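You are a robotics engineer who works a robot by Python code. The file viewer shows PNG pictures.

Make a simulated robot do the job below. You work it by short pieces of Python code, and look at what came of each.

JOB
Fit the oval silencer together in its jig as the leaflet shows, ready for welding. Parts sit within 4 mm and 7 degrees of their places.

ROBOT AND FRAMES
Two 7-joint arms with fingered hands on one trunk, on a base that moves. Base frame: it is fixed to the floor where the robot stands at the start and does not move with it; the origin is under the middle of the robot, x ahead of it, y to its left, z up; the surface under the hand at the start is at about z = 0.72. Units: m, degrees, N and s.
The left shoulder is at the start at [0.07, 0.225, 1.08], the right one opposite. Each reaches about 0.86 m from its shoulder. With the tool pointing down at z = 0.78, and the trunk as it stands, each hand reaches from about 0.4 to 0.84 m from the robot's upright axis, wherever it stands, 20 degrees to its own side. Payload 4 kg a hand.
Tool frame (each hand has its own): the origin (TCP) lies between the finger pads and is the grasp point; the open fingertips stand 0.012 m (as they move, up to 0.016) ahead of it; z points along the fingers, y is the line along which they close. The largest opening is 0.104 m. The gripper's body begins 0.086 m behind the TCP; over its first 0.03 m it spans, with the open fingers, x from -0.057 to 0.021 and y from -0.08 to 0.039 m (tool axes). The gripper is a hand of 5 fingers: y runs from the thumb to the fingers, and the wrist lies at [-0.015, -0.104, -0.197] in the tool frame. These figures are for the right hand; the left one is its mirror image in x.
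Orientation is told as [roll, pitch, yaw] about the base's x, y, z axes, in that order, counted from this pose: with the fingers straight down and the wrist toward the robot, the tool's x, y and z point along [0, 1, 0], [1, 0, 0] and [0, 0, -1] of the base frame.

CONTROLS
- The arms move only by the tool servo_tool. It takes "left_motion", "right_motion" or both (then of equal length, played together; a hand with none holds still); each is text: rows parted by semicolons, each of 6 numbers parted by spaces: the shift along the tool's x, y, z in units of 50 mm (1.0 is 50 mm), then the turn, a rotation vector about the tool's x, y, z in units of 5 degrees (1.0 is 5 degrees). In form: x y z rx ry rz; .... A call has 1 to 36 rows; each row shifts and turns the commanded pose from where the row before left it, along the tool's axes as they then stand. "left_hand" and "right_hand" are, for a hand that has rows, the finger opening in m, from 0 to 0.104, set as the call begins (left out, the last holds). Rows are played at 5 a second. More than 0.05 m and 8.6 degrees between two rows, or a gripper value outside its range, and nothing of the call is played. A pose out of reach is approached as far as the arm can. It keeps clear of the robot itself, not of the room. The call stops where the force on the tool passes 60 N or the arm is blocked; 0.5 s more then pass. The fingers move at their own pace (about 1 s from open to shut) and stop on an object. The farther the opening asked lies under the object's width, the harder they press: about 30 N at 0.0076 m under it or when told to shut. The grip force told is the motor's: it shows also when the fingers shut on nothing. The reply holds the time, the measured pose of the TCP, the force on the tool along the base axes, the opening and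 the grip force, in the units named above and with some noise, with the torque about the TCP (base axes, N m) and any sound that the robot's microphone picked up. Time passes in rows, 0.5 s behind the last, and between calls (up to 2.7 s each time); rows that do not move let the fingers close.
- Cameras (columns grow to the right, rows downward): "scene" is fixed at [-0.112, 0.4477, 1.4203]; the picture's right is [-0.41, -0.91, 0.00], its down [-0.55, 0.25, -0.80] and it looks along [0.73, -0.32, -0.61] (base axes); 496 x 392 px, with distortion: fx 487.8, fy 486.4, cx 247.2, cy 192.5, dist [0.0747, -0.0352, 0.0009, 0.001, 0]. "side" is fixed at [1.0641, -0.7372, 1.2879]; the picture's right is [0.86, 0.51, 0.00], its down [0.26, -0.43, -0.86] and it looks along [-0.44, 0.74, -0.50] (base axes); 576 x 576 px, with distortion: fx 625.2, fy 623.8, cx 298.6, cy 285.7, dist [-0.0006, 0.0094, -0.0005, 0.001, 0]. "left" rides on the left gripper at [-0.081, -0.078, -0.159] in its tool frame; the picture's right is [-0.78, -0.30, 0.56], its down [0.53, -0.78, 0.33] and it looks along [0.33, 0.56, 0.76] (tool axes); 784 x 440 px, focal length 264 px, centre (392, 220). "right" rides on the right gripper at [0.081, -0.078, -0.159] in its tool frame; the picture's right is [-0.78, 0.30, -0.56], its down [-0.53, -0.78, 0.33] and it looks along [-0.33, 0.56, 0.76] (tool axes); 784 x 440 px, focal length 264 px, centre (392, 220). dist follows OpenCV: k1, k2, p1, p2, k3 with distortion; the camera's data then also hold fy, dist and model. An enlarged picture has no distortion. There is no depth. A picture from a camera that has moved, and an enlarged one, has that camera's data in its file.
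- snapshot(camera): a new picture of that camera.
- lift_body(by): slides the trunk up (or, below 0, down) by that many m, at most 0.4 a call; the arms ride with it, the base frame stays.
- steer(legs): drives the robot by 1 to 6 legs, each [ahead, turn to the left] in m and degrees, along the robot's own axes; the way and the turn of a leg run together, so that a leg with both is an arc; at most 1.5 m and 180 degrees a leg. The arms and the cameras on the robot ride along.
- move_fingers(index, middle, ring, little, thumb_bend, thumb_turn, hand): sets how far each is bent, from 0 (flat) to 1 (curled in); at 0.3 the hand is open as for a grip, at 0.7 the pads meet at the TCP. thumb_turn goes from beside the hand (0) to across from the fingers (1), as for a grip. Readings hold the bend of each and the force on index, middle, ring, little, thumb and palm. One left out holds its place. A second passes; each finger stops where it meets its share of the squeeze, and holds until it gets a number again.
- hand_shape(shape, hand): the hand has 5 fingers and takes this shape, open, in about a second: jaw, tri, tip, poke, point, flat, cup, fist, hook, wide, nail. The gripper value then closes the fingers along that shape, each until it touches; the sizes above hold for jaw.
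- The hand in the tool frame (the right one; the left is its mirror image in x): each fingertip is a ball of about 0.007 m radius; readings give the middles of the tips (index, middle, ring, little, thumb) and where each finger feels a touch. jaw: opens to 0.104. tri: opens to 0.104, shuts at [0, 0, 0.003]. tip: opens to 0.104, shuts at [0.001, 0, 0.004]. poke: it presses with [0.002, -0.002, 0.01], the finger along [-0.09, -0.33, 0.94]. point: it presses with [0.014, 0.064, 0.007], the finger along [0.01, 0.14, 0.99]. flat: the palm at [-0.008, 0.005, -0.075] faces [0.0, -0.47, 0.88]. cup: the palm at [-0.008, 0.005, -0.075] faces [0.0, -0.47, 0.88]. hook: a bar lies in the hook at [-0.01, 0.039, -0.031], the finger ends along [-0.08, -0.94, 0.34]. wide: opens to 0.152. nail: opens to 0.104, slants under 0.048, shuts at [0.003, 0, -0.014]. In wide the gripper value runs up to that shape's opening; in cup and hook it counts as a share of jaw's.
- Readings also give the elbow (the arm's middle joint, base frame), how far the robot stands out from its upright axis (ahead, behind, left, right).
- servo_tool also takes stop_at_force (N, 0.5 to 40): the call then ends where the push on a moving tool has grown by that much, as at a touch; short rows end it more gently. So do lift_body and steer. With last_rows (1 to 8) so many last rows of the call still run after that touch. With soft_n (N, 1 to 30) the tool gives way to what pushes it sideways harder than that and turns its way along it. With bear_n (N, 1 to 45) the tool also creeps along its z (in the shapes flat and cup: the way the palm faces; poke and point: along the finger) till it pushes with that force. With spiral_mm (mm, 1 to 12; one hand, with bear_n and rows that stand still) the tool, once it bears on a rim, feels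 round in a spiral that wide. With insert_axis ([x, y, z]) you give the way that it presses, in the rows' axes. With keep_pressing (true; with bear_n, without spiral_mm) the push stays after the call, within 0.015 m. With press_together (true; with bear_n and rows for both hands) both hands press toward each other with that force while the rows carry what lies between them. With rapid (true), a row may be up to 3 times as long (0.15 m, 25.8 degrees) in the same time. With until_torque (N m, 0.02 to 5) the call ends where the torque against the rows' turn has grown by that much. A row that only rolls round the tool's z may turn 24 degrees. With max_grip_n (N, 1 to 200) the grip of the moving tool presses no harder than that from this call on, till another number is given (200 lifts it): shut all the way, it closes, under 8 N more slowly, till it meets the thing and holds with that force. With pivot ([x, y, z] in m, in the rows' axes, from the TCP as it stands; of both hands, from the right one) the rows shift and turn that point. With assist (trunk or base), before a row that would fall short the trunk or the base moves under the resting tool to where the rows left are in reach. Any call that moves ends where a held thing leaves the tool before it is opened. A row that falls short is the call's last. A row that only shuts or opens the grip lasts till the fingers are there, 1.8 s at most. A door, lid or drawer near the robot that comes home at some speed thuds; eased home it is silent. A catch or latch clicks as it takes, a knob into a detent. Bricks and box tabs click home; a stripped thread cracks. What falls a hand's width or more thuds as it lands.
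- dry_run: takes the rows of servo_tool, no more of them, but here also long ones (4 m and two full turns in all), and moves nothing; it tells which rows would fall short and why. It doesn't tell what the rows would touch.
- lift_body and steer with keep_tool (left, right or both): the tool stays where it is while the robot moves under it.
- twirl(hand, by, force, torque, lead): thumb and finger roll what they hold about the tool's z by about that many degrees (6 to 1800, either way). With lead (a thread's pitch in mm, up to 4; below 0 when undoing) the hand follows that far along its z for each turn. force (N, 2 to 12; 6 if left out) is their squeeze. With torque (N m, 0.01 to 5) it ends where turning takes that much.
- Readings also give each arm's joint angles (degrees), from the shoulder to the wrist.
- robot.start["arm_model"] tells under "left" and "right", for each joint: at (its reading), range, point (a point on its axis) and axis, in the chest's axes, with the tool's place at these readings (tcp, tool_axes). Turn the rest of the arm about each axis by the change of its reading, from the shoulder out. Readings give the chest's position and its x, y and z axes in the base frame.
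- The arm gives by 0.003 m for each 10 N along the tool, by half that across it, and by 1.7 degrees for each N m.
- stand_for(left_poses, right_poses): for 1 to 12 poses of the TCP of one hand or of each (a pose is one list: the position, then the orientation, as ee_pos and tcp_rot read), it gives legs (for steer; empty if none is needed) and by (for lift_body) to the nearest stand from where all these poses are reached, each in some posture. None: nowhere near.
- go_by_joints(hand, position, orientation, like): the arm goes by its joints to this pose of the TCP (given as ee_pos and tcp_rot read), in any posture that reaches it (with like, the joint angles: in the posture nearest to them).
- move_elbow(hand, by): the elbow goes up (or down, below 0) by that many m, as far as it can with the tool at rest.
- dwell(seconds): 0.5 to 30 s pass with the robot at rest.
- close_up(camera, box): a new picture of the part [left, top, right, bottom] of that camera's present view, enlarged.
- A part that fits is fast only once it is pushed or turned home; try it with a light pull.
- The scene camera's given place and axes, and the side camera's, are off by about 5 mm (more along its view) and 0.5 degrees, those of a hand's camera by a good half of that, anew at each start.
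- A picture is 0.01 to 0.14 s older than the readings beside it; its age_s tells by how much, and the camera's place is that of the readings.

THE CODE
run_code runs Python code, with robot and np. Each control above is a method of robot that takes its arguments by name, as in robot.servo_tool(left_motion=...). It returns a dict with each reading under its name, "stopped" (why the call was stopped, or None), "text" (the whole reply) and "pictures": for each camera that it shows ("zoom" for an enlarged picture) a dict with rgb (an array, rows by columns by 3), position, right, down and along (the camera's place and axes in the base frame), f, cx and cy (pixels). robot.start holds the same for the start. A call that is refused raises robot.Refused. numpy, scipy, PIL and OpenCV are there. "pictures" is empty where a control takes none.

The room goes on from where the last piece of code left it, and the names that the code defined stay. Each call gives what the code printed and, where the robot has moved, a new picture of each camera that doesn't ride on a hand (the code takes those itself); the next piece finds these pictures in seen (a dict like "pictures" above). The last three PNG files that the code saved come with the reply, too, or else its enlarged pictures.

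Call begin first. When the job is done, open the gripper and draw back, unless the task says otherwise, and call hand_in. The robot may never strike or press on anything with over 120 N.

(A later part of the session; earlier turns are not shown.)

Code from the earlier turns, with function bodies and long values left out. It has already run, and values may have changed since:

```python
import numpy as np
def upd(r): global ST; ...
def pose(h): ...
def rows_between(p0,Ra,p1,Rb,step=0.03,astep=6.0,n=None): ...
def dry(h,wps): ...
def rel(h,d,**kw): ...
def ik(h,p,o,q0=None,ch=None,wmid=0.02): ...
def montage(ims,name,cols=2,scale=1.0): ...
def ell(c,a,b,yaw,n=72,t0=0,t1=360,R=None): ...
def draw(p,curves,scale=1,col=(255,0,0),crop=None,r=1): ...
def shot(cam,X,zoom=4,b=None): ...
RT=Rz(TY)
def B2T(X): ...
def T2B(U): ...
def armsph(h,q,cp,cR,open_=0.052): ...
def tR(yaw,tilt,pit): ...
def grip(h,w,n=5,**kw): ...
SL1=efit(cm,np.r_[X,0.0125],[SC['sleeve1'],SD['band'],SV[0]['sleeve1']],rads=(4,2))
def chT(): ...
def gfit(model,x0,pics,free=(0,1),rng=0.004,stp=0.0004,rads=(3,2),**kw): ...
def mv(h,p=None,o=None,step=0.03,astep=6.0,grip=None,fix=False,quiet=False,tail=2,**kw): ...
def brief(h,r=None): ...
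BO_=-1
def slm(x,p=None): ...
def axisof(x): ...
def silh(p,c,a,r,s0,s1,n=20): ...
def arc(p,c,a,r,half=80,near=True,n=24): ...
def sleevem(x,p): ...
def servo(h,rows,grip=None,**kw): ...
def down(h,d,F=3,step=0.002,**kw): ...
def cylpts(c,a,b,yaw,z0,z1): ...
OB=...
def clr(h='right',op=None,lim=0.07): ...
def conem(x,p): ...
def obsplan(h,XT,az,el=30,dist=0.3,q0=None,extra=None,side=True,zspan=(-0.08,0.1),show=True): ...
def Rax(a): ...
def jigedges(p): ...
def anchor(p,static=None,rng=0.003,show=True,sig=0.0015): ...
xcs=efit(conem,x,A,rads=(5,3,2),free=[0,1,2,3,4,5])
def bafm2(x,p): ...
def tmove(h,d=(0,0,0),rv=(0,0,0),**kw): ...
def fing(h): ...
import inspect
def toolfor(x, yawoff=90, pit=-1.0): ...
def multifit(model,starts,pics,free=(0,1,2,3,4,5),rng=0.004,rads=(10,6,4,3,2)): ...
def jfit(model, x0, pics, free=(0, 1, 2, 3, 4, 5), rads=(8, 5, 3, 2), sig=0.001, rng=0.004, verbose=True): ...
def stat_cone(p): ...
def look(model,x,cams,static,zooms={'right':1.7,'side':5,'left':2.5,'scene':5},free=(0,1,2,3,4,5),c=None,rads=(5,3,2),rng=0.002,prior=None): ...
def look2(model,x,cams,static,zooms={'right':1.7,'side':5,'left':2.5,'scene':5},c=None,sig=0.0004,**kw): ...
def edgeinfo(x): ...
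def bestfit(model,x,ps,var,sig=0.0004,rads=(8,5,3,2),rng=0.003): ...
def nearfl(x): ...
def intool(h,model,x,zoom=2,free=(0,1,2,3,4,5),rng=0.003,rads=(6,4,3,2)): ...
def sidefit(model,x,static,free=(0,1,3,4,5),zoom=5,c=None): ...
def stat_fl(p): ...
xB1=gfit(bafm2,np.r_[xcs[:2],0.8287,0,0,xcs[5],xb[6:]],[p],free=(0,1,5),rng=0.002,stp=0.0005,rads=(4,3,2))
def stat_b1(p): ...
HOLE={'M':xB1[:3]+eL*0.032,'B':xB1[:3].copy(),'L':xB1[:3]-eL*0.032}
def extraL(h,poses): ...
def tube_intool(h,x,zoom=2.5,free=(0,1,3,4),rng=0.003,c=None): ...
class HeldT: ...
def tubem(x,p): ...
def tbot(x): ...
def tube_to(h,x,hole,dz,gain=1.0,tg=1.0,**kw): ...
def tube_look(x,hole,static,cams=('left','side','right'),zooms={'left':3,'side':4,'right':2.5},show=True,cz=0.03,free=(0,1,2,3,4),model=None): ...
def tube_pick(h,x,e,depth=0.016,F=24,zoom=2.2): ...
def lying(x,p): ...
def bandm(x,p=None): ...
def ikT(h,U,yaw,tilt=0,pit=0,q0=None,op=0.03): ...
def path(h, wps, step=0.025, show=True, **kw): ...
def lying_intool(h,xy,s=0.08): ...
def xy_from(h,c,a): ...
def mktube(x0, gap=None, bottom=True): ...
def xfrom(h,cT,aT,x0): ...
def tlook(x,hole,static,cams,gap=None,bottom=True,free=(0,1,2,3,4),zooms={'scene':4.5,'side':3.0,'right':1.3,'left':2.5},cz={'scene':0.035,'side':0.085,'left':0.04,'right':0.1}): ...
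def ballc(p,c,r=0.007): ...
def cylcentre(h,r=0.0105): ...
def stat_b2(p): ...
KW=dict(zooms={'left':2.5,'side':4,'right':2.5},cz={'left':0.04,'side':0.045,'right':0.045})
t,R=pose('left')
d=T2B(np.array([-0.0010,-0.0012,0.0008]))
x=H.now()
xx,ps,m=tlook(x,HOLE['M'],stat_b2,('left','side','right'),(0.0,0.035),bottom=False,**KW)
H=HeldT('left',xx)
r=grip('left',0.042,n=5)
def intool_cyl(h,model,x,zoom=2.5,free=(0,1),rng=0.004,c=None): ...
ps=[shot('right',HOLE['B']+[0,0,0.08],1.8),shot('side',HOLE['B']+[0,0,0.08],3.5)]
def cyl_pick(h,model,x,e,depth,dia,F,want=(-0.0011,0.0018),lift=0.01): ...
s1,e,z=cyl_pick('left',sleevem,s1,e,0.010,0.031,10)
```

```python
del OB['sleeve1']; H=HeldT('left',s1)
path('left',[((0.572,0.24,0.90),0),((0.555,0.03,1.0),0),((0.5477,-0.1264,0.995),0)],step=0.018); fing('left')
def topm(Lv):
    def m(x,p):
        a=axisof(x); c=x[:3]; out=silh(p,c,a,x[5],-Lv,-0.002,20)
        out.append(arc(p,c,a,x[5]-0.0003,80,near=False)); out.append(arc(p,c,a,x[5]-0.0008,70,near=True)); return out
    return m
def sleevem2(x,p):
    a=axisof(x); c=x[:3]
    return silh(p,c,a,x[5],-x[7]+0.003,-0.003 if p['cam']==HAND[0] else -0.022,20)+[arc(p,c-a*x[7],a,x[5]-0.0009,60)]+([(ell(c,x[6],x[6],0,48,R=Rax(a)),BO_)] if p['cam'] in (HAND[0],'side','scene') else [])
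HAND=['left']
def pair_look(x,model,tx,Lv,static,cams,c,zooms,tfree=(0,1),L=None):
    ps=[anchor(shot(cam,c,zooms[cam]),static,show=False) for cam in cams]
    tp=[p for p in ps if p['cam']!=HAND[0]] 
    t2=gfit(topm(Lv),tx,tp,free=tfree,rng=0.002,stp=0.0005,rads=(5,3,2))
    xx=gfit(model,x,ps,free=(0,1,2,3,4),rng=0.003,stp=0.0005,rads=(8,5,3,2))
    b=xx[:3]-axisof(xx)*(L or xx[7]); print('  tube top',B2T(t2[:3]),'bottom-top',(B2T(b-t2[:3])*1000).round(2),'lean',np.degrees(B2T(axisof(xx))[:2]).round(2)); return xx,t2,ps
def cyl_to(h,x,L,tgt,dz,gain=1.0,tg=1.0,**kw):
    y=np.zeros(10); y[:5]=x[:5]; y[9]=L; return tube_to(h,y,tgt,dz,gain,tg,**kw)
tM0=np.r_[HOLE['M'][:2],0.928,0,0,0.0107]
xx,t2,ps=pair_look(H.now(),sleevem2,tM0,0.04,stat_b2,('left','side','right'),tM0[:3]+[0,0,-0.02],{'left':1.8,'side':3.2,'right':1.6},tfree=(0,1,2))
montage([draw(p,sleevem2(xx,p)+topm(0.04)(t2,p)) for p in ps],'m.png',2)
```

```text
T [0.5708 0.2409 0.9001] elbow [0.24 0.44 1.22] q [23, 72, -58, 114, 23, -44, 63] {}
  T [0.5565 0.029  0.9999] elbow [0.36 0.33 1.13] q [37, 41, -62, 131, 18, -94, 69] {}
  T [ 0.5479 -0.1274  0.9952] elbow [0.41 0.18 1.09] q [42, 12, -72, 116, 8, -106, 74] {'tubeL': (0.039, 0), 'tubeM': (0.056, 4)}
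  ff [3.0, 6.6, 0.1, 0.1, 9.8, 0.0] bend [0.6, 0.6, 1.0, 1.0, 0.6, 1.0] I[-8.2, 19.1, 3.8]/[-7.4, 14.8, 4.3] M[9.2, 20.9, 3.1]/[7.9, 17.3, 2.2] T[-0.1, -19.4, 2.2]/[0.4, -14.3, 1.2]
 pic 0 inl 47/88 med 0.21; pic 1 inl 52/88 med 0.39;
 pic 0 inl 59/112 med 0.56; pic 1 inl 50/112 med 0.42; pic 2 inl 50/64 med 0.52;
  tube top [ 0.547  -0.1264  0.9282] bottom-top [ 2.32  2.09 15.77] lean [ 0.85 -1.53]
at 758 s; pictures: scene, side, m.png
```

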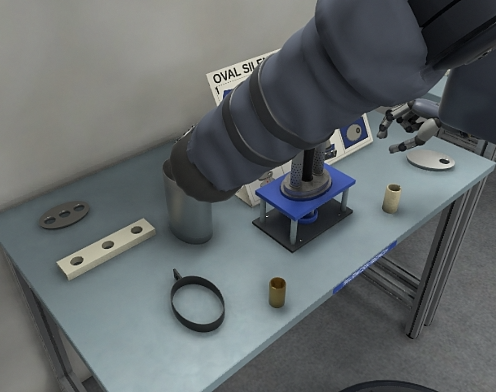

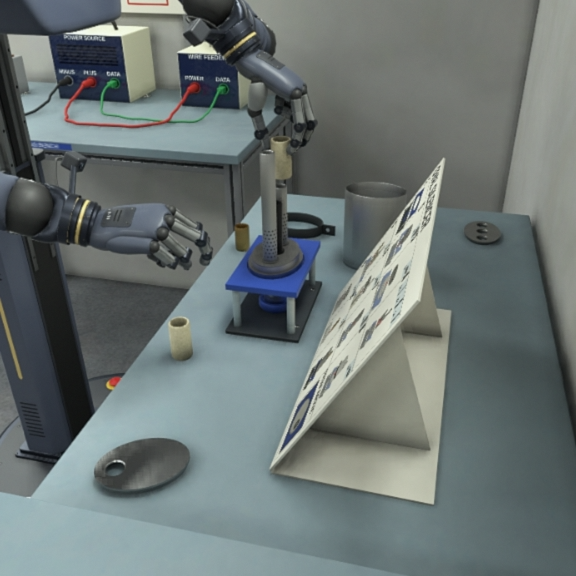

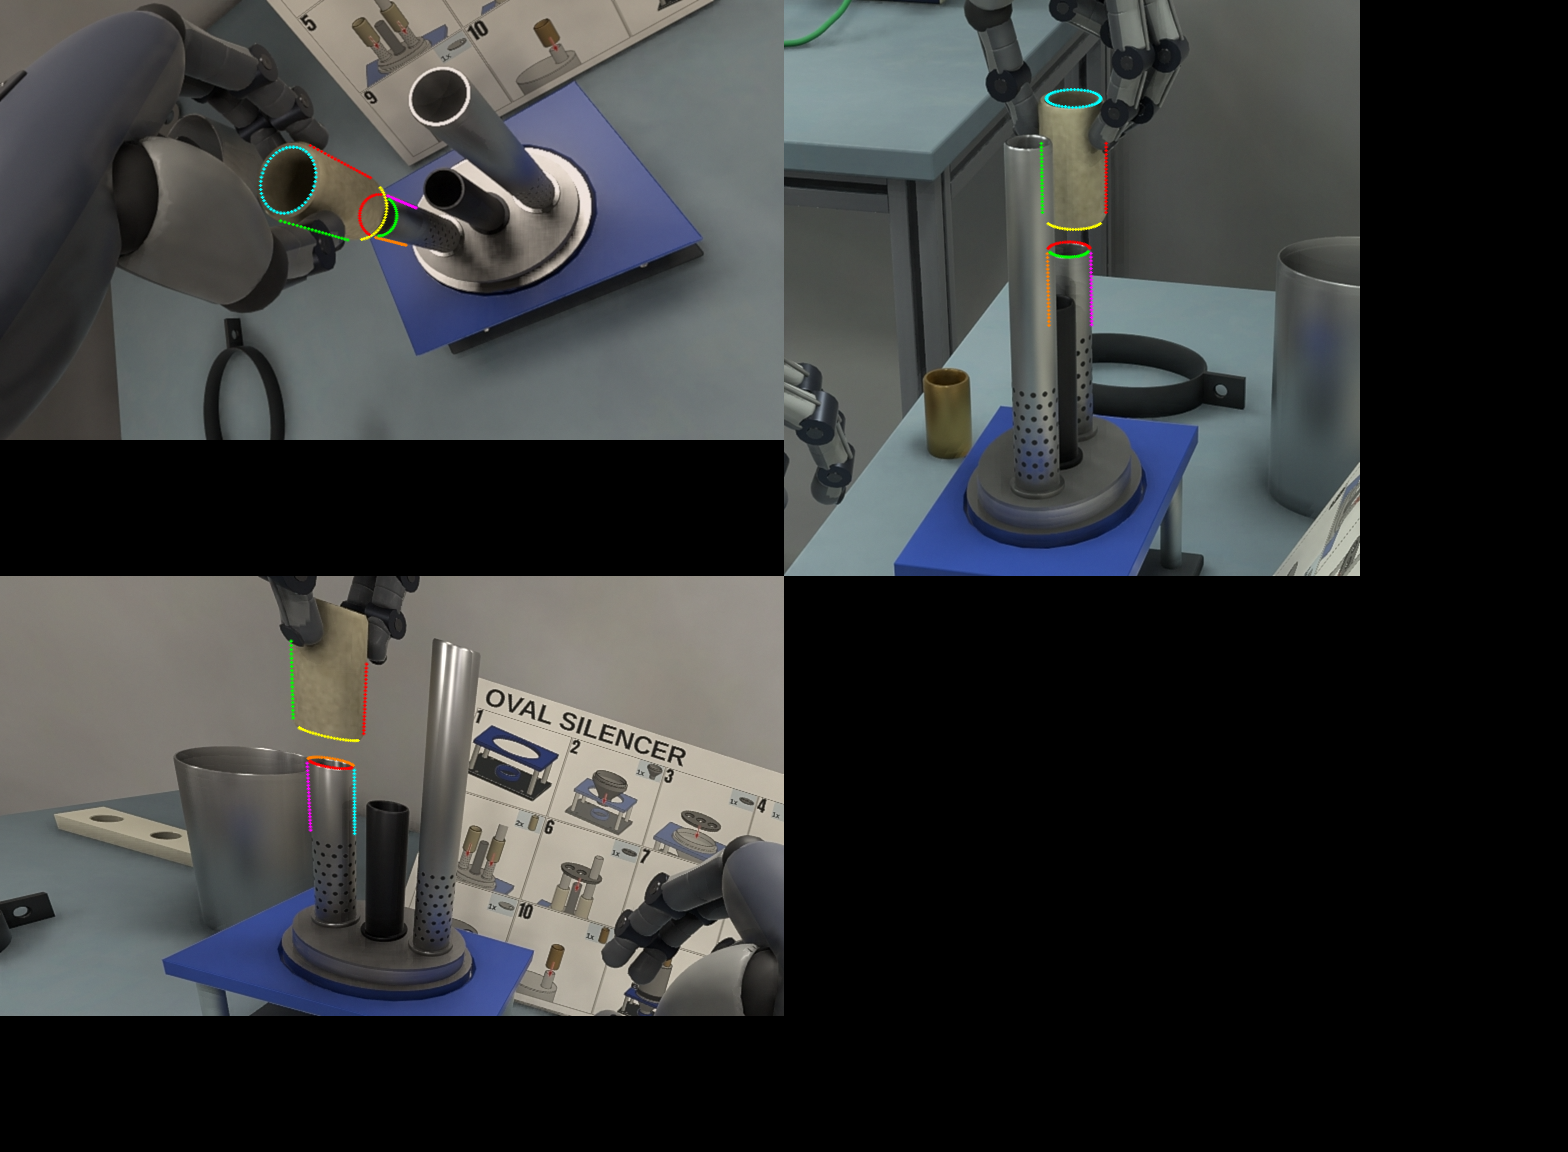

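```python
H=HeldT('left',xx); tM0=t2.copy()
for k in range(4):
    cyl_to('left',xx,0.06,t2[:3],0.004,gain=0.75,tg=0.6,step=0.005,quiet=True)
    xx,t2,ps=pair_look(H.now(),sleevem2,tM0,0.04,stat_b2,('left','side','right'),tM0[:3]+[0,0,-0.02],{'left':1.8,'side':3.2,'right':1.6}); H=HeldT('left',xx)
    e=xx[:3]-axisof(xx)*0.06-t2[:3]
    if np.hypot(e[0],e[1])<0.0009: break
if np.hypot(e[0],e[1])<0.0012:
    r=down('left',0.025,F=2.5,step=0.002); fing('left')
    xx,t2_,ps=pair_look(H.now(),sleevem2,tM0,0.04,stat_b2,('left','side','right'),tM0[:3]+[0,0,-0.02],{'left':1.8,'side':3.2,'right':1.6}); H=HeldT('left',xx)
montage([p['rgb'] for p in ps],'m.png',2)
```

```text
pic 0 inl 38/88 med 0.23; pic 1 inl 37/88 med 0.37;
 pic 0 inl 56/112 med 0.76; pic 1 inl 56/112 med 0.28; pic 2 inl 44/64 med 0.64;
  tube top [ 0.547  -0.126   0.9282] bottom-top [1.41 1.07 4.  ] lean [-0.29 -2.04]
 pic 0 inl 41/88 med 0.27; pic 1 inl 39/88 med 0.46;
 pic 0 inl 52/112 med 0.42; pic 1 inl 56/112 med 0.34; pic 2 inl 41/64 med 0.66;
  tube top [ 0.5472 -0.1263  0.9282] bottom-top [0.09 0.09 3.9 ] lean [-0.28  0.04]
left t=762.7 pos=[0.5574, 0.0454, 0.9561] rot=[-2.1, -0.7, 17.6] F=[-0.2, -0.3, 0.3] T=[-0.02, -0.04, -0.02] w=0.0255 g=10.1
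  ff [3.3, 6.5, 0.1, 0.1, 9.6, 0.1] bend [0.6, 0.6, 1.0, 1.0, 0.6, 1.0] I[-8.2, 19.1, 3.8]/[-7.2, 15.2, 4.1] M[8.9, 19.5, 2.6]/[7.8, 15.9, 2.9] T[-0.1, -19.4, 2.2]/[1.0, -14.2, 3.2]
 pic 0 inl 20/88 med 0.19; pic 1 inl 13/88 med 0.44;
 pic 0 inl 70/112 med 0.45; pic 1 inl 29/112 med 0.47; pic 2 inl 57/64 med 0.24;
  tube top [ 0.548  -0.1235  0.9282] bottom-top [ -0.59  -2.36 -21.89] lean [-0.46  1.17]
at 763 s; pictures: scene, side, m.png
```

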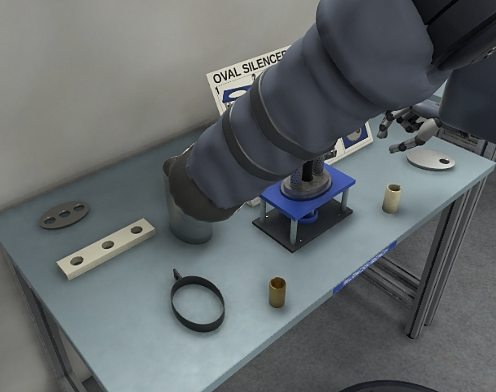

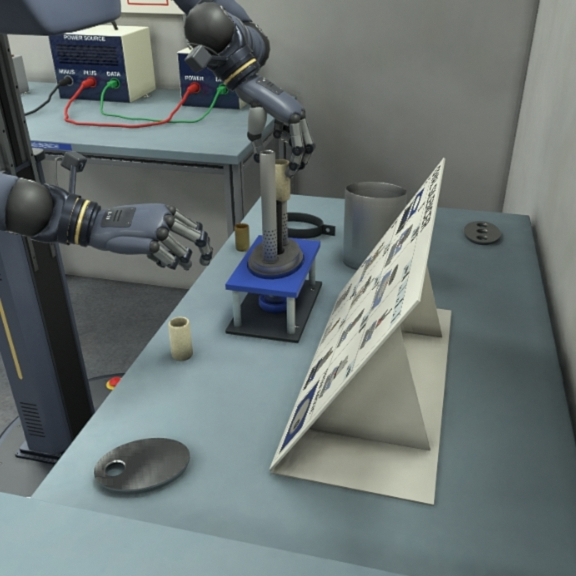

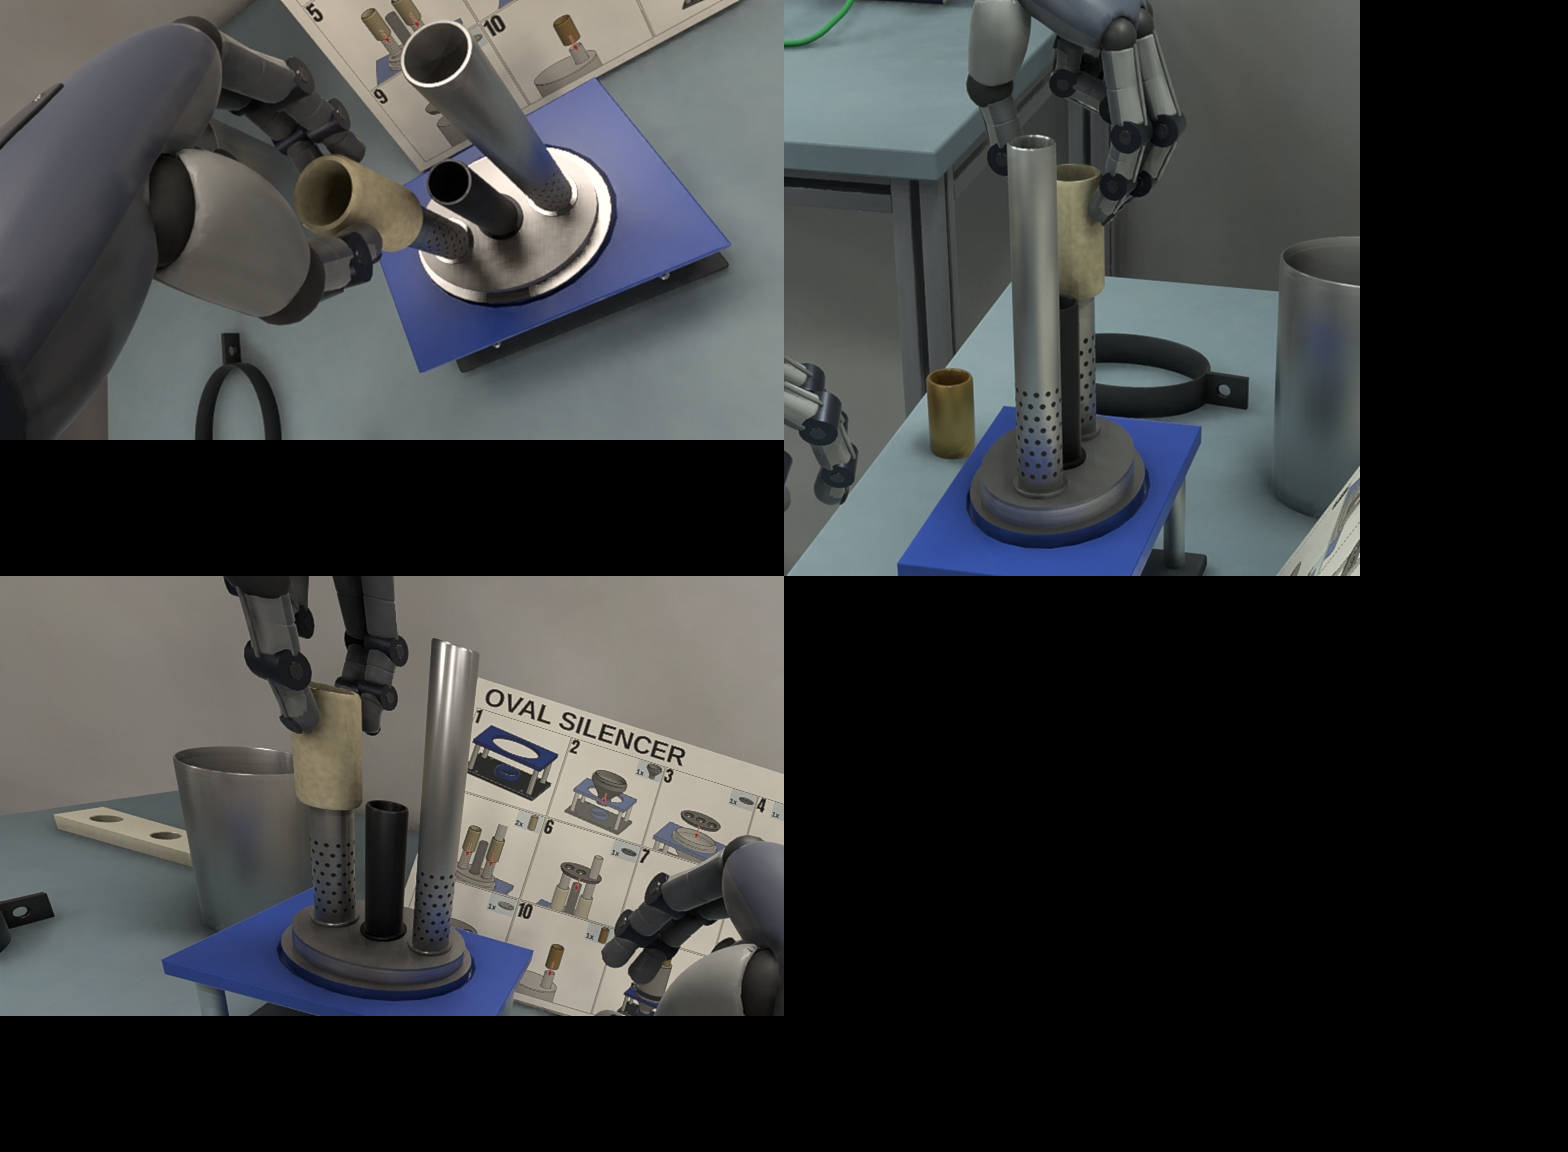

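```python
r=down('left',0.04,F=2.5,step=0.003); fing('left'); clr('left')
if not r['stopped']:
    r=down('left',0.037,F=2.5,step=0.0025); fing('left'); clr('left')
x=H.now(); print(x[:3], B2T(x[:3]-HOLE['M']))
ps=[shot('left',HOLE['M']+[0,0,0.05],2),shot('right',HOLE['B']+[0,0,0.06],2.2)]
montage([p['rgb'] for p in ps],'m.png',2)
```

```text
left t=765.9 pos=[0.5574, 0.0438, 0.9171] rot=[-2.1, -0.7, 17.6] F=[-0.1, -0.3, -0.6] T=[-0.02, 0.01, -0.04] w=0.0255 g=10.2
  ff [3.2, 6.4, 0.0, 0.1, 9.7, 0.0] bend [0.6, 0.6, 1.0, 1.0, 0.6, 1.0] I[-8.2, 19.1, 3.8]/[-6.9, 14.2, 4.2] M[8.9, 19.5, 2.6]/[7.7, 15.3, 2.8] T[-0.1, -19.4, 2.2]/[1.5, -14.7, 2.9]
  T [ 0.5446 -0.1268  0.9171] elbow [0.38 0.2  1.07] q [35, 16, -76, 110, 2, -92, 78] {'tubeL': (0.034, 10), 'tubeB': (0.009, 0), 'tubeM': (-0.0, 1)}
left t=769.6 pos=[0.5583, 0.0438, 0.8817] rot=[-2.1, -0.7, 17.6] F=[-0.1, 0.2, 0.6] T=[-0.01, 0.01, 0.02] w=0.0249 g=9.9 STOPPED: stopped in row 15 (left hand): the force on the tool changed by as much as was asked; the commanded pose now lies on the row's line, as far along as the tool got | stopped in row 15 (left hand): the force on the tool changed by as much as was asked; the commanded pose now lies on the row's line, as far along as the tool got
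  ff [3.7, 6.3, 0.0, 0.1, 9.5, 0.1] bend [0.6, 0.59, 1.0, 1.0, 0.61, 1.0] I[-8.2, 19.1, 3.8]/[-7.2, 15.0, 3.8] M[8.2, 21.1, 3.8]/[7.5, 15.8, 3.3] T[-0.1, -19.4, 2.2]/[0.8, -13.2, 3.2]
  T [ 0.5454 -0.1271  0.8817] elbow [0.37 0.2  1.06] q [34, 16, -78, 105, -1, -87, 80] {'jig': (0.06, 4), 'tubeL': (0.034, 10), 'tubeB': (0.009, 0), 'cone': (0.045, 1), 'tubeM': (-0.001, 1)}
[0.5599 0.045  0.8919] [-0.0004 -0.      0.0632]
at 770 s; pictures: scene, side, m.png
```

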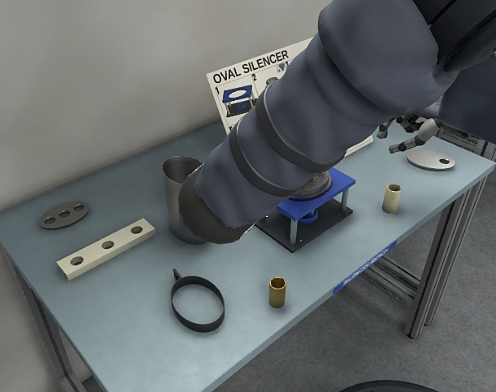

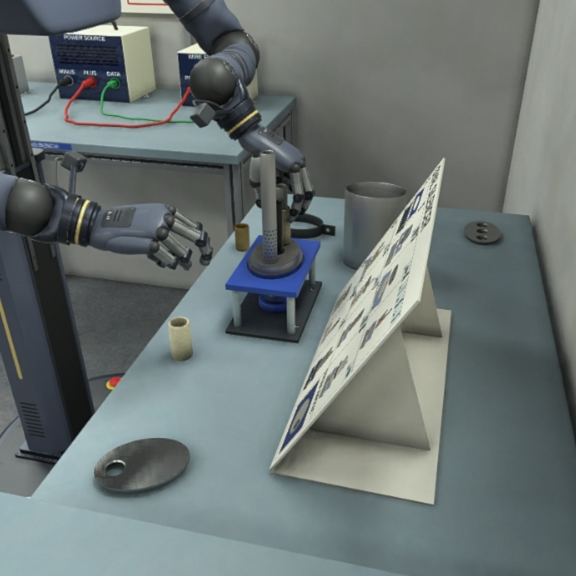

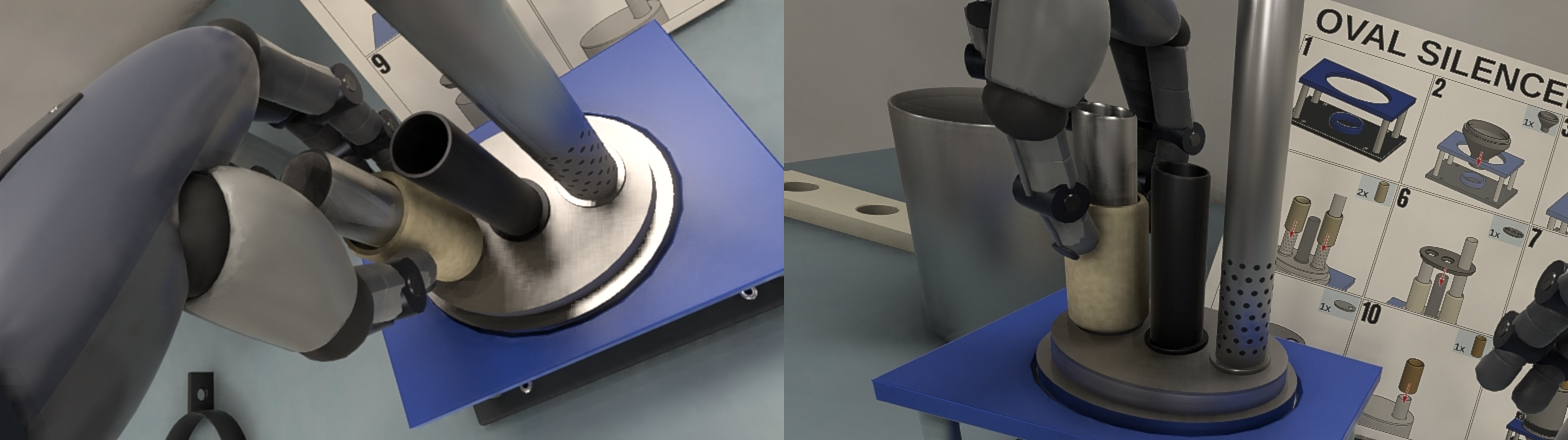

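```python
r=grip('left',0.05,n=5); fing('left')
rel('left',[0,0,0.075],step=0.008,stop_at_force=3)
OB['slM']=cylpts(B2T(HOLE['M']),0.0155,0.0155,0,0.83,0.892)
path('left',[((0.56,0.05,1.0),0),((0.62,0.22,1.06),-10)],step=0.025)
for yw,tl in [(0,60),(20,60),(20,50),(30,60)]:
    ikT('right',(0.44,-0.323,0.7675),yw,tl); ikT('right',(0.5465,-0.193,1.065),yw,tl); ikT('right',(0.5465,-0.193,0.88),yw,tl)
```

```text
ff [0.0, 0.0, 0.0, 0.1, 0.1, 0.0] bend [0.51, 0.51, 0.95, 0.96, 0.5, 1.0] I[-8.8, 31.9, 4.1]/None M[8.7, 31.2, 4.0]/None T[0.5, -33.0, 3.2]/None
left t=775.4 pos=[0.5589, 0.0447, 0.9554] rot=[-2.1, -0.7, 17.6] F=[0.14, -0.19, -0.21] T=[-0.03, 0.0, -0.05] w=0.0497 g=0.2
  T [0.5594 0.0477 1.0022] elbow [0.35 0.35 1.14] q [38, 45, -61, 131, 21, -90, 68] {}
  T [0.6196 0.2227 1.0616] elbow [0.27 0.44 1.26] q [42, 74, -49, 119, 56, -59, 37] {}
[ 0.44  -0.323  0.768] 0 60 0 q [  3.  55. -68.  76.  26.  36.  80.] e 0.0000 elb [ 0.21 -0.58  1.13] {'table': (0.022, 3), 'sleeve2': (0.012, 4)}
[ 0.546 -0.193  1.065] 0 60 0 q [  82.   68. -121.  129.  145.   19.   -5.] e 0.0000 elb [ 0.33 -0.62  1.3 ] {}
[ 0.546 -0.193  0.88 ] 0 60 0 q [ -6.  38. -31. 100.  89. -19.   5.] e 0.0000 elb [ 0.19 -0.52  1.06] {'tubeL': (0.017, 4), 'tubeB': (0.026, 0), 'cone': (0.035, 1)}
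[ 0.44  -0.323  0.768] 20 60 0 q [-11.  28.  -5.  66. 109. -67. -48.] e 0.0000 elb [ 0.16 -0.48  1.04] {'table': (0.021, 3), 'sleeve2': (0.012, 0)}
[ 0.546 -0.193  1.065] 20 60 0 q [  9.  47. -23. 117.  92. -48.  23.] e 0.0000 elb [ 0.25 -0.56  1.11] {}
[ 0.546 -0.193  0.88 ] 20 60 0 q [  5.  36. -31.  88. 105. -43. -15.] e 0.0000 elb [ 0.24 -0.51  1.06] {'tubeL': (0.017, 1), 'tubeB': (0.016, 0), 'cone': (0.035, 1), 'tubeM': (0.037, 0), 'slM': (0.032, 0)}
[ 0.44  -0.323  0.768] 20 50 0 q [-15.  34. -10.  77. 107. -54. -45.] e 0.0000 elb [ 0.14 -0.5   1.06] {'table': (0.029, 1), 'sleeve2': (0.012, 0)}
[ 0.546 -0.193  1.065] 20 50 0 q [ 19.  56. -35. 121.  82. -43.  33.] e 0.0000 elb [ 0.28 -0.59  1.15] {}
[ 0.546 -0.193  0.88 ] 20 50 0 q [  9.  42. -39.  96.  92. -34.  -3.] e 0.0000 elb [ 0.25 -0.53  1.08] {'tubeL': (0.017, 0), 'tubeB': (0.015, 0), 'cone': (0.035, 1), 'tubeM': (0.036, 0), 'slM': (0.031, 0)}
[ 0.44  -0.323  0.768] 30 60 0 q [ -4.  29.  -8.  60. 105. -76. -50.] e 0.0000 elb [ 0.19 -0.48  1.04] {'table': (0.022, 3), 'sleeve2': (0.011, 0)}
[ 0.546 -0.193  1.065] 30 60 0 q [ 16.  45. -24. 110. 100. -58.  13.] e 0.0000 elb [ 0.28 -0.55  1.1 ] {}
[ 0.546 -0.193  0.88 ] 30 60 0 q [ 11.  33. -31.  81. 106. -56. -20.] e 0.0000 elb [ 0.26 -0.49  1.06] {'tubeL': (0.016, 1), 'tubeB': (0.01, 0), 'cone': (0.035, 1), 'tubeM': (0.031, 0), 'slM': (0.026, 0)}
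at 780 s; pictures: scene, side
```

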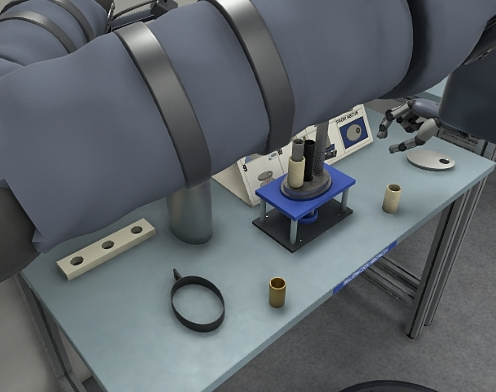

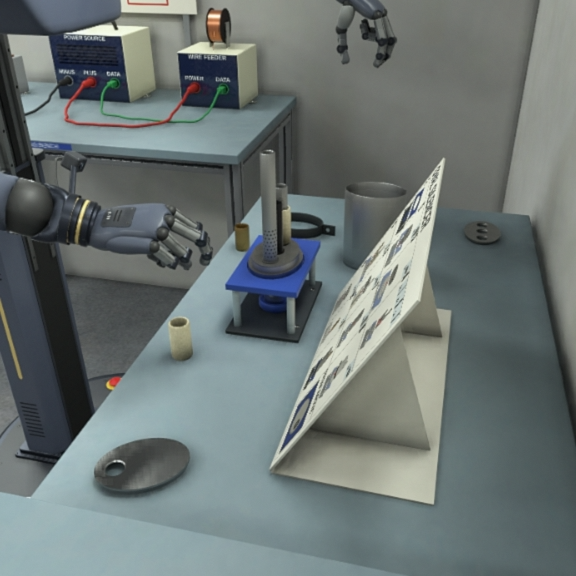

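```python
HAND[0]='right'
Rs=RT@tR(10,65,0); S2=T2B(np.array([0.44,-0.32,0.7805]))
s2=np.r_[S2,0,0,0.0155,0.0128,0.06]
ps=[shot('scene',S2,5),shot('side',S2,6)]
s2=gfit(sleevem,s2,ps,free=(0,1),rng=0.008,stp=0.0008,rads=(8,5,3,2)); print(B2T(s2[:3]))
Gs=s2[:3]-[0,0,0.015]-Rs[:,2]*0.0035
back=Rs[:,2]*[1,1,0]; back/=np.linalg.norm(back)
print(dry('right',[(Gs-back*0.05+[0,0,0.07],Rs),(Gs-back*0.045,Rs),(Gs,Rs),(Gs+[0,0,0.2],Rs),(T2B(np.array([0.5465,-0.24,1.07])),Rs),(T2B(np.array([0.5465,-0.193,1.07])),Rs),(T2B(np.array([0.5465,-0.193,0.88])),Rs)]))
path('right',[(B2T(Gs-back*0.05+[0,0,0.07]),Rs),(B2T(Gs-back*0.045),Rs)],step=0.02,grip=0.054)
s2,e,z=intool_cyl('right',sleevem,s2,zoom=2)
montage([draw(z,sleevem(s2,z)),shot('side',S2,3)['rgb']],'m.png',2)
```

```text
pic 0 inl 40/112 med 0.72; pic 1 inl 64/112 med 0.47;
[ 0.4413 -0.3208  0.7805]
every row is in reach
right fingertips at the last pose, as now bent (base frame): [[0.59, -0.005, 0.887], [0.593, -0.012, 0.871], [0.6, -0.077, 0.882], [0.604, -0.086, 0.874], [0.561, -0.025, 0.879]]
  T [ 0.4497 -0.3725  0.838 ] elbow [ 0.24 -0.62  1.18] q [18, 66, -81, 77, 16, 49, 97] {'sleeve2': (0.059, 1)}
  T [ 0.4484 -0.3682  0.7663] elbow [ 0.25 -0.57  1.12] q [16, 52, -81, 57, 16, 56, 96] {'table': (0.016, 3), 'sleeve2': (0.03, 0)}
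 pic 0 inl 69/112 med 0.21;
  top in tool [31.84  0.47 35.05] axis [ 0.908 -0.002 -0.419] tilt [0. 0.] z 0.7805
at 784 s; pictures: scene, side, m.png
```

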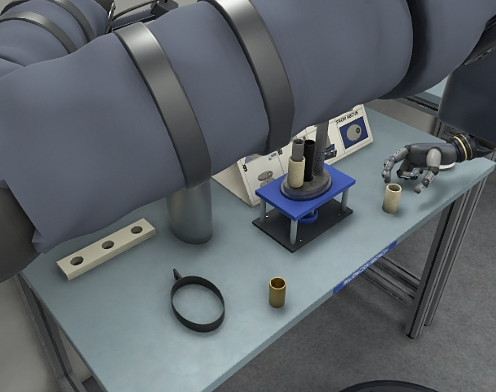

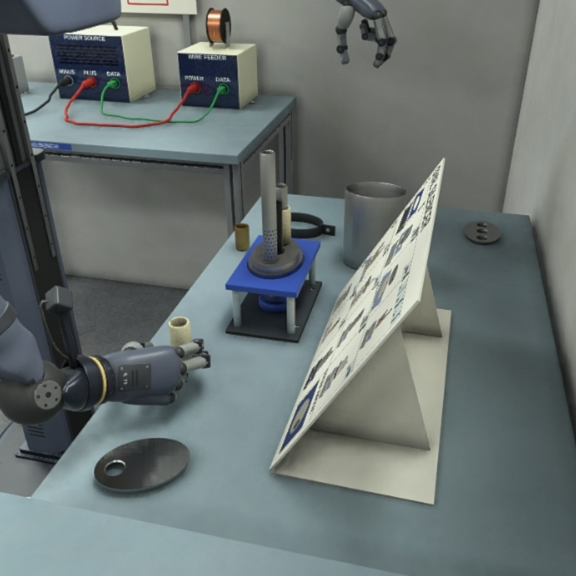

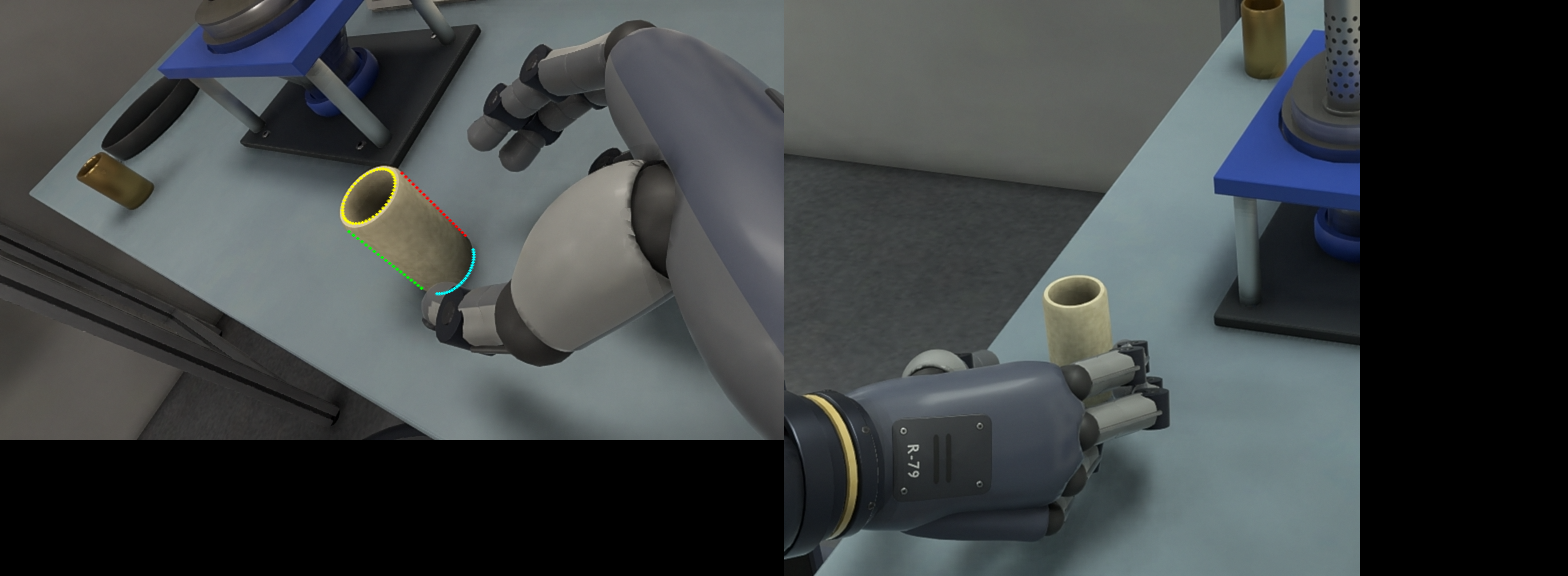

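```python
def oblique_err(h,x,depth,zt=0.002):
    t,R=pose(h); return (x[:3]-axisof(x)*depth)-(t+R[:,2]*zt)
d=oblique_err('right',s2,0.0155); rel('right',d,step=0.006,stop_at_force=3)
for k in range(3):
    s2,e,z=intool_cyl('right',sleevem,s2,zoom=2.2); d=oblique_err('right',s2,0.0155); print(pose('right')[1].T@d*1000)
    if np.linalg.norm(d[:2])<0.0011 or k==2: break
    rel('right',d*0.6,quiet=True)
for w in (0.036,0.031,0.027): r=grip('right',w,n=4,max_grip_n=8)
fing('right'); r=grip('right',0.0,n=5,max_grip_n=8); brief('right',r); fing('right')
r=rel('right',[0,0,0.01],step=0.004); fing('right'); s2[2]+=0.01
s2,e,z=intool_cyl('right',sleevem,s2,free=(0,1,3,4),zoom=2.2)
r=upd(robot.dwell(seconds=5)); fing('right'); s2,e,z=intool_cyl('right',sleevem,s2,free=(0,1,3,4),zoom=2.2)
montage([draw(z,sleevem(s2,z)),shot('scene',S2,5)['rgb']],'m.png',2)
```

```text
right t=786.1 pos=[0.5198, -0.1772, 0.7663] rot=[65.2, 0.1, 27.0] F=[0.19, 0.22, 0.41] T=[0.01, 0.05, -0.01] w=0.0514 g=0.1
 pic 0 inl 49/112 med 0.16;
  top in tool [14.1   0.04 -3.34] axis [ 0.908 -0.002 -0.419] tilt [0. 0.] z 0.7805
[0.0306 0.0633 1.1652]
  ff [1.1, 0.8, 0.1, 0.0, 1.7, 0.0] bend [0.59, 0.6, 0.98, 0.99, 0.59, 1.0] I[9.0, 20.9, 3.9]/[8.3, 15.0, 2.3] M[-9.8, 20.0, 3.3]/[-7.7, 13.9, 4.6] T[0.2, -21.2, 3.7]/[0.9, -15.7, 4.3]
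right t=791.8 pos=[0.5197, -0.1774, 0.7662] rot=[65.2, 0.1, 27.0] F=[-0.03, 0.13, 0.29] T=[-0.02, 0.0, 0.0] w=0.0263 g=8.4
  ff [4.1, 2.7, 0.0, 0.0, 6.9, 0.1] bend [0.6, 0.61, 1.0, 1.0, 0.59, 1.0] I[7.7, 20.0, 4.3]/[7.8, 15.2, 2.5] M[-9.2, 18.2, 3.1]/[-8.7, 14.3, 4.4] T[0.0, -20.5, 3.6]/[1.5, -16.5, 4.0]
right t=792.9 pos=[0.521, -0.1767, 0.7757] rot=[65.1, 0.1, 27.1] F=[-0.11, 0.0, 0.31] T=[-0.02, 0.01, 0.0] w=0.0270 g=8.2
  ff [4.1, 3.0, 0.1, 0.0, 7.2, 0.1] bend [0.6, 0.61, 1.0, 1.0, 0.59, 1.0] I[9.5, 19.8, 3.2]/[7.9, 15.0, 2.2] M[-9.2, 18.2, 3.1]/[-9.1, 13.8, 4.2] T[-0.7, -20.6, 2.9]/[0.1, -15.9, 4.2]
 pic 0 inl 51/112 med 0.41;
  top in tool [14.06 -1.64 -4.86] axis [ 0.908  0.015 -0.419] tilt [0.77 0.56] z 0.7905
  ff [4.0, 2.8, 0.0, 0.1, 6.8, 0.0] bend [0.6, 0.61, 1.0, 1.0, 0.6, 1.0] I[9.5, 19.8, 3.2]/[7.7, 14.5, 3.2] M[-9.2, 18.2, 3.1]/[-8.5, 13.8, 5.0] T[-0.2, -20.5, 2.8]/[0.0, -15.9, 4.0]
 pic 0 inl 48/112 med 0.29;
  top in tool [14.27 -1.74 -4.64] axis [ 0.907  0.012 -0.422] tilt [0.77 0.23] z 0.7905
at 798 s; pictures: scene, side, m.png
```

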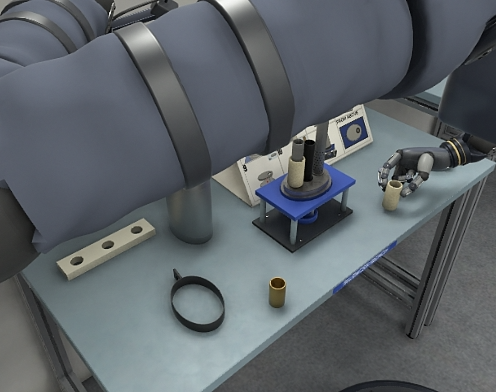

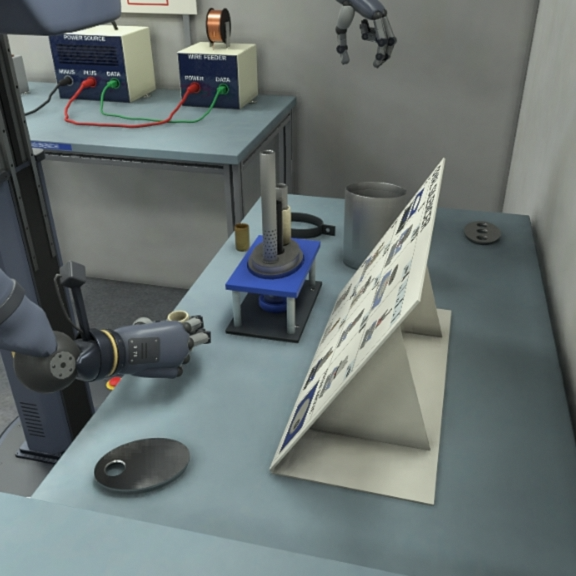

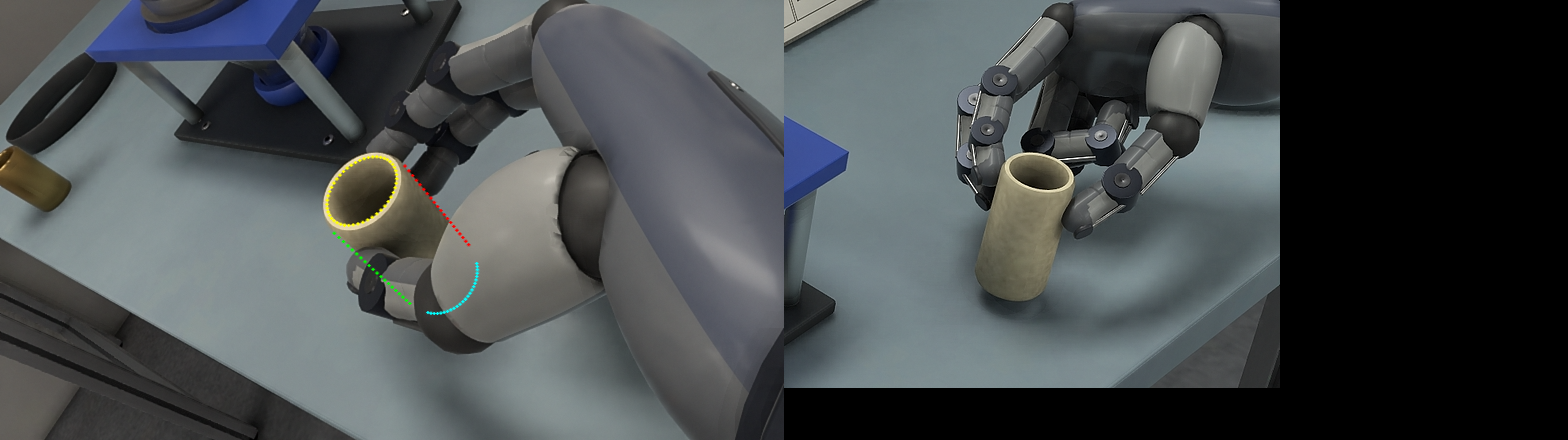

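```python
del OB['sleeve2']; H=HeldT('right',s2)
t,R=pose('right'); off=t-s2[:3]
tL0=np.r_[HOLE['L'][:2],1.004,0,0,0.0107]
path('right',[(B2T(t+[0,0,0.12]),R),((0.50,-0.29,1.05),R),(B2T(tL0[:3]+[0,0,0.06+0.02]+off),R)],step=0.018); fing('right')
for az,el in [(-45,10),(-30,10),(-15,10),(-30,20)]:
    q,t_,R_=obsplan('left',B2T(tL0[:3])+[0,0,-0.02],az,el,0.3,side=False)
```

```text
T [ 0.4442 -0.3274  0.8968] elbow [ 0.23 -0.64  1.22] q [14, 73, -76, 98, 20, 36, 93] {}
  T [ 0.4979 -0.2888  1.0503] elbow [ 0.22 -0.65  1.29] q [32, 85, -73, 120, 7, 20, 122] {}
  T [ 0.5479 -0.1906  1.0691] elbow [ 0.31 -0.63  1.26] q [57, 69, -91, 122, -8, 2, 144] {'tubeL': (0.048, 1)}
  ff [3.9, 2.8, 0.0, 0.1, 6.8, 0.0] bend [0.61, 0.61, 1.0, 1.0, 0.6, 1.0] I[9.4, 19.4, 4.2]/[8.3, 15.1, 2.8] M[-8.9, 18.6, 4.7]/[-8.3, 14.3, 5.4] T[-0.2, -21.8, 3.0]/[0.7, -15.6, 4.5]
obs [ 26.  59. -82. 130. -83. -38.  94.] cost 0.16 tcp [ 0.526 -0.037  1.057] [ 42. -51. -75.] az -45 el 10 d 0.30 px [546. 192.] elbow [0.28 0.4  1.16]
obs [  4.  46. -77. 123. -88. -61. 117.] cost 0.20 tcp [ 0.484 -0.03   0.989] [-19. -56.  -4.] az -30 el 8 d 0.30 px [550. 194.] elbow [0.21 0.35 1.09]
obs [ -1.  32. -83. 117. -91. -81. 113.] cost 0.22 tcp [ 0.442 -0.054  0.975] [-30. -52.  21.] az -15 el 7 d 0.30 px [550. 194.] elbow [0.19 0.29 1.04]
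obs [ 11.  45. -67. 131. -47. -48.  87.] cost 0.48 tcp [ 0.53  -0.051  1.005] [-11. -41. -16.] az -36 el 22 d 0.26 px [542. 192.] elbow [0.25 0.35 1.09]
at 804 s; pictures: scene, side
```

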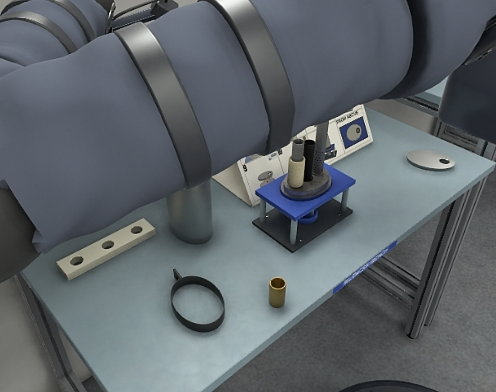

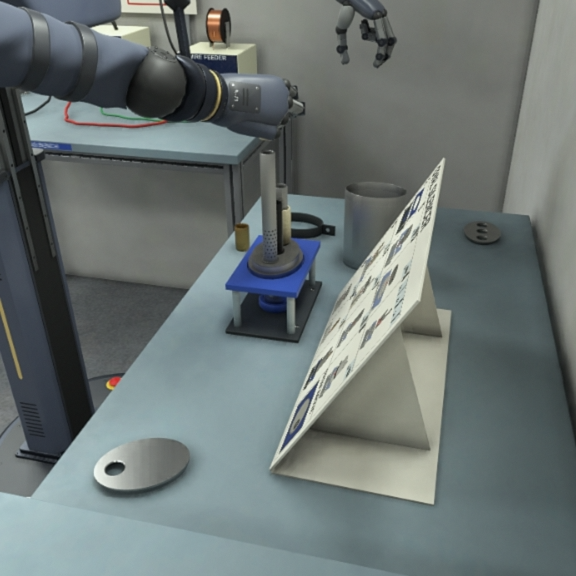

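```python
EXr=np.concatenate([armsph('right',ik('right',pose('right')[0]-[0,0,dz],pose('right')[1])[0],*chT(),0.03)[0] for dz in (0.06,0.12,0.19)])
q,tOL,ROL=obsplan('left',B2T(tL0[:3])+[0,0,-0.03],-35,10,0.33,side=False,extra=EXr)
path('left',[((0.58,0.12,1.05),-10,0,-30),(tOL,RT@ROL)],step=0.025,grip=0.02)
def stat_b3(p): 
    b=bafm2(xB1,p); return jigedges(p)+[conem(xcs,p)[2],b[0]]
c=tL0[:3]+[0,0,-0.05]
ps=[anchor(shot('left',c,1.3),stat_b3),anchor(shot('side',c,3),stat_b3),shot('right',pose('right')[0],1.3)]
montage([draw(p,sleevem2(H.now(),p)+topm(0.08)(tL0,p)) for p in ps],'m.png',2)
```

```text
obs [ -5.  53. -65. 127. -94. -48. 113.] cost 0.19 tcp [ 0.476 -0.008  1.006] [  1. -57. -27.] az -35 el 9 d 0.33 px [549. 192.] elbow [0.18 0.38 1.12]
  T [0.5789 0.1221 1.0481] elbow [0.24 0.43 1.21] q [14, 70, -49, 139, -13, -53, 79] {}
  T [ 0.4761 -0.0089  1.0074] elbow [0.17 0.38 1.12] q [-8, 52, -61, 128, -94, -45, 112] {}
 pic 0 inl 128/312 med 0.28;
   anchor left [-1.04 -0.98  0.49]
 pic 0 inl 124/312 med 0.53;
   anchor side [ 0.71 -2.34  1.68]
at 808 s; pictures: scene, side, m.png
```

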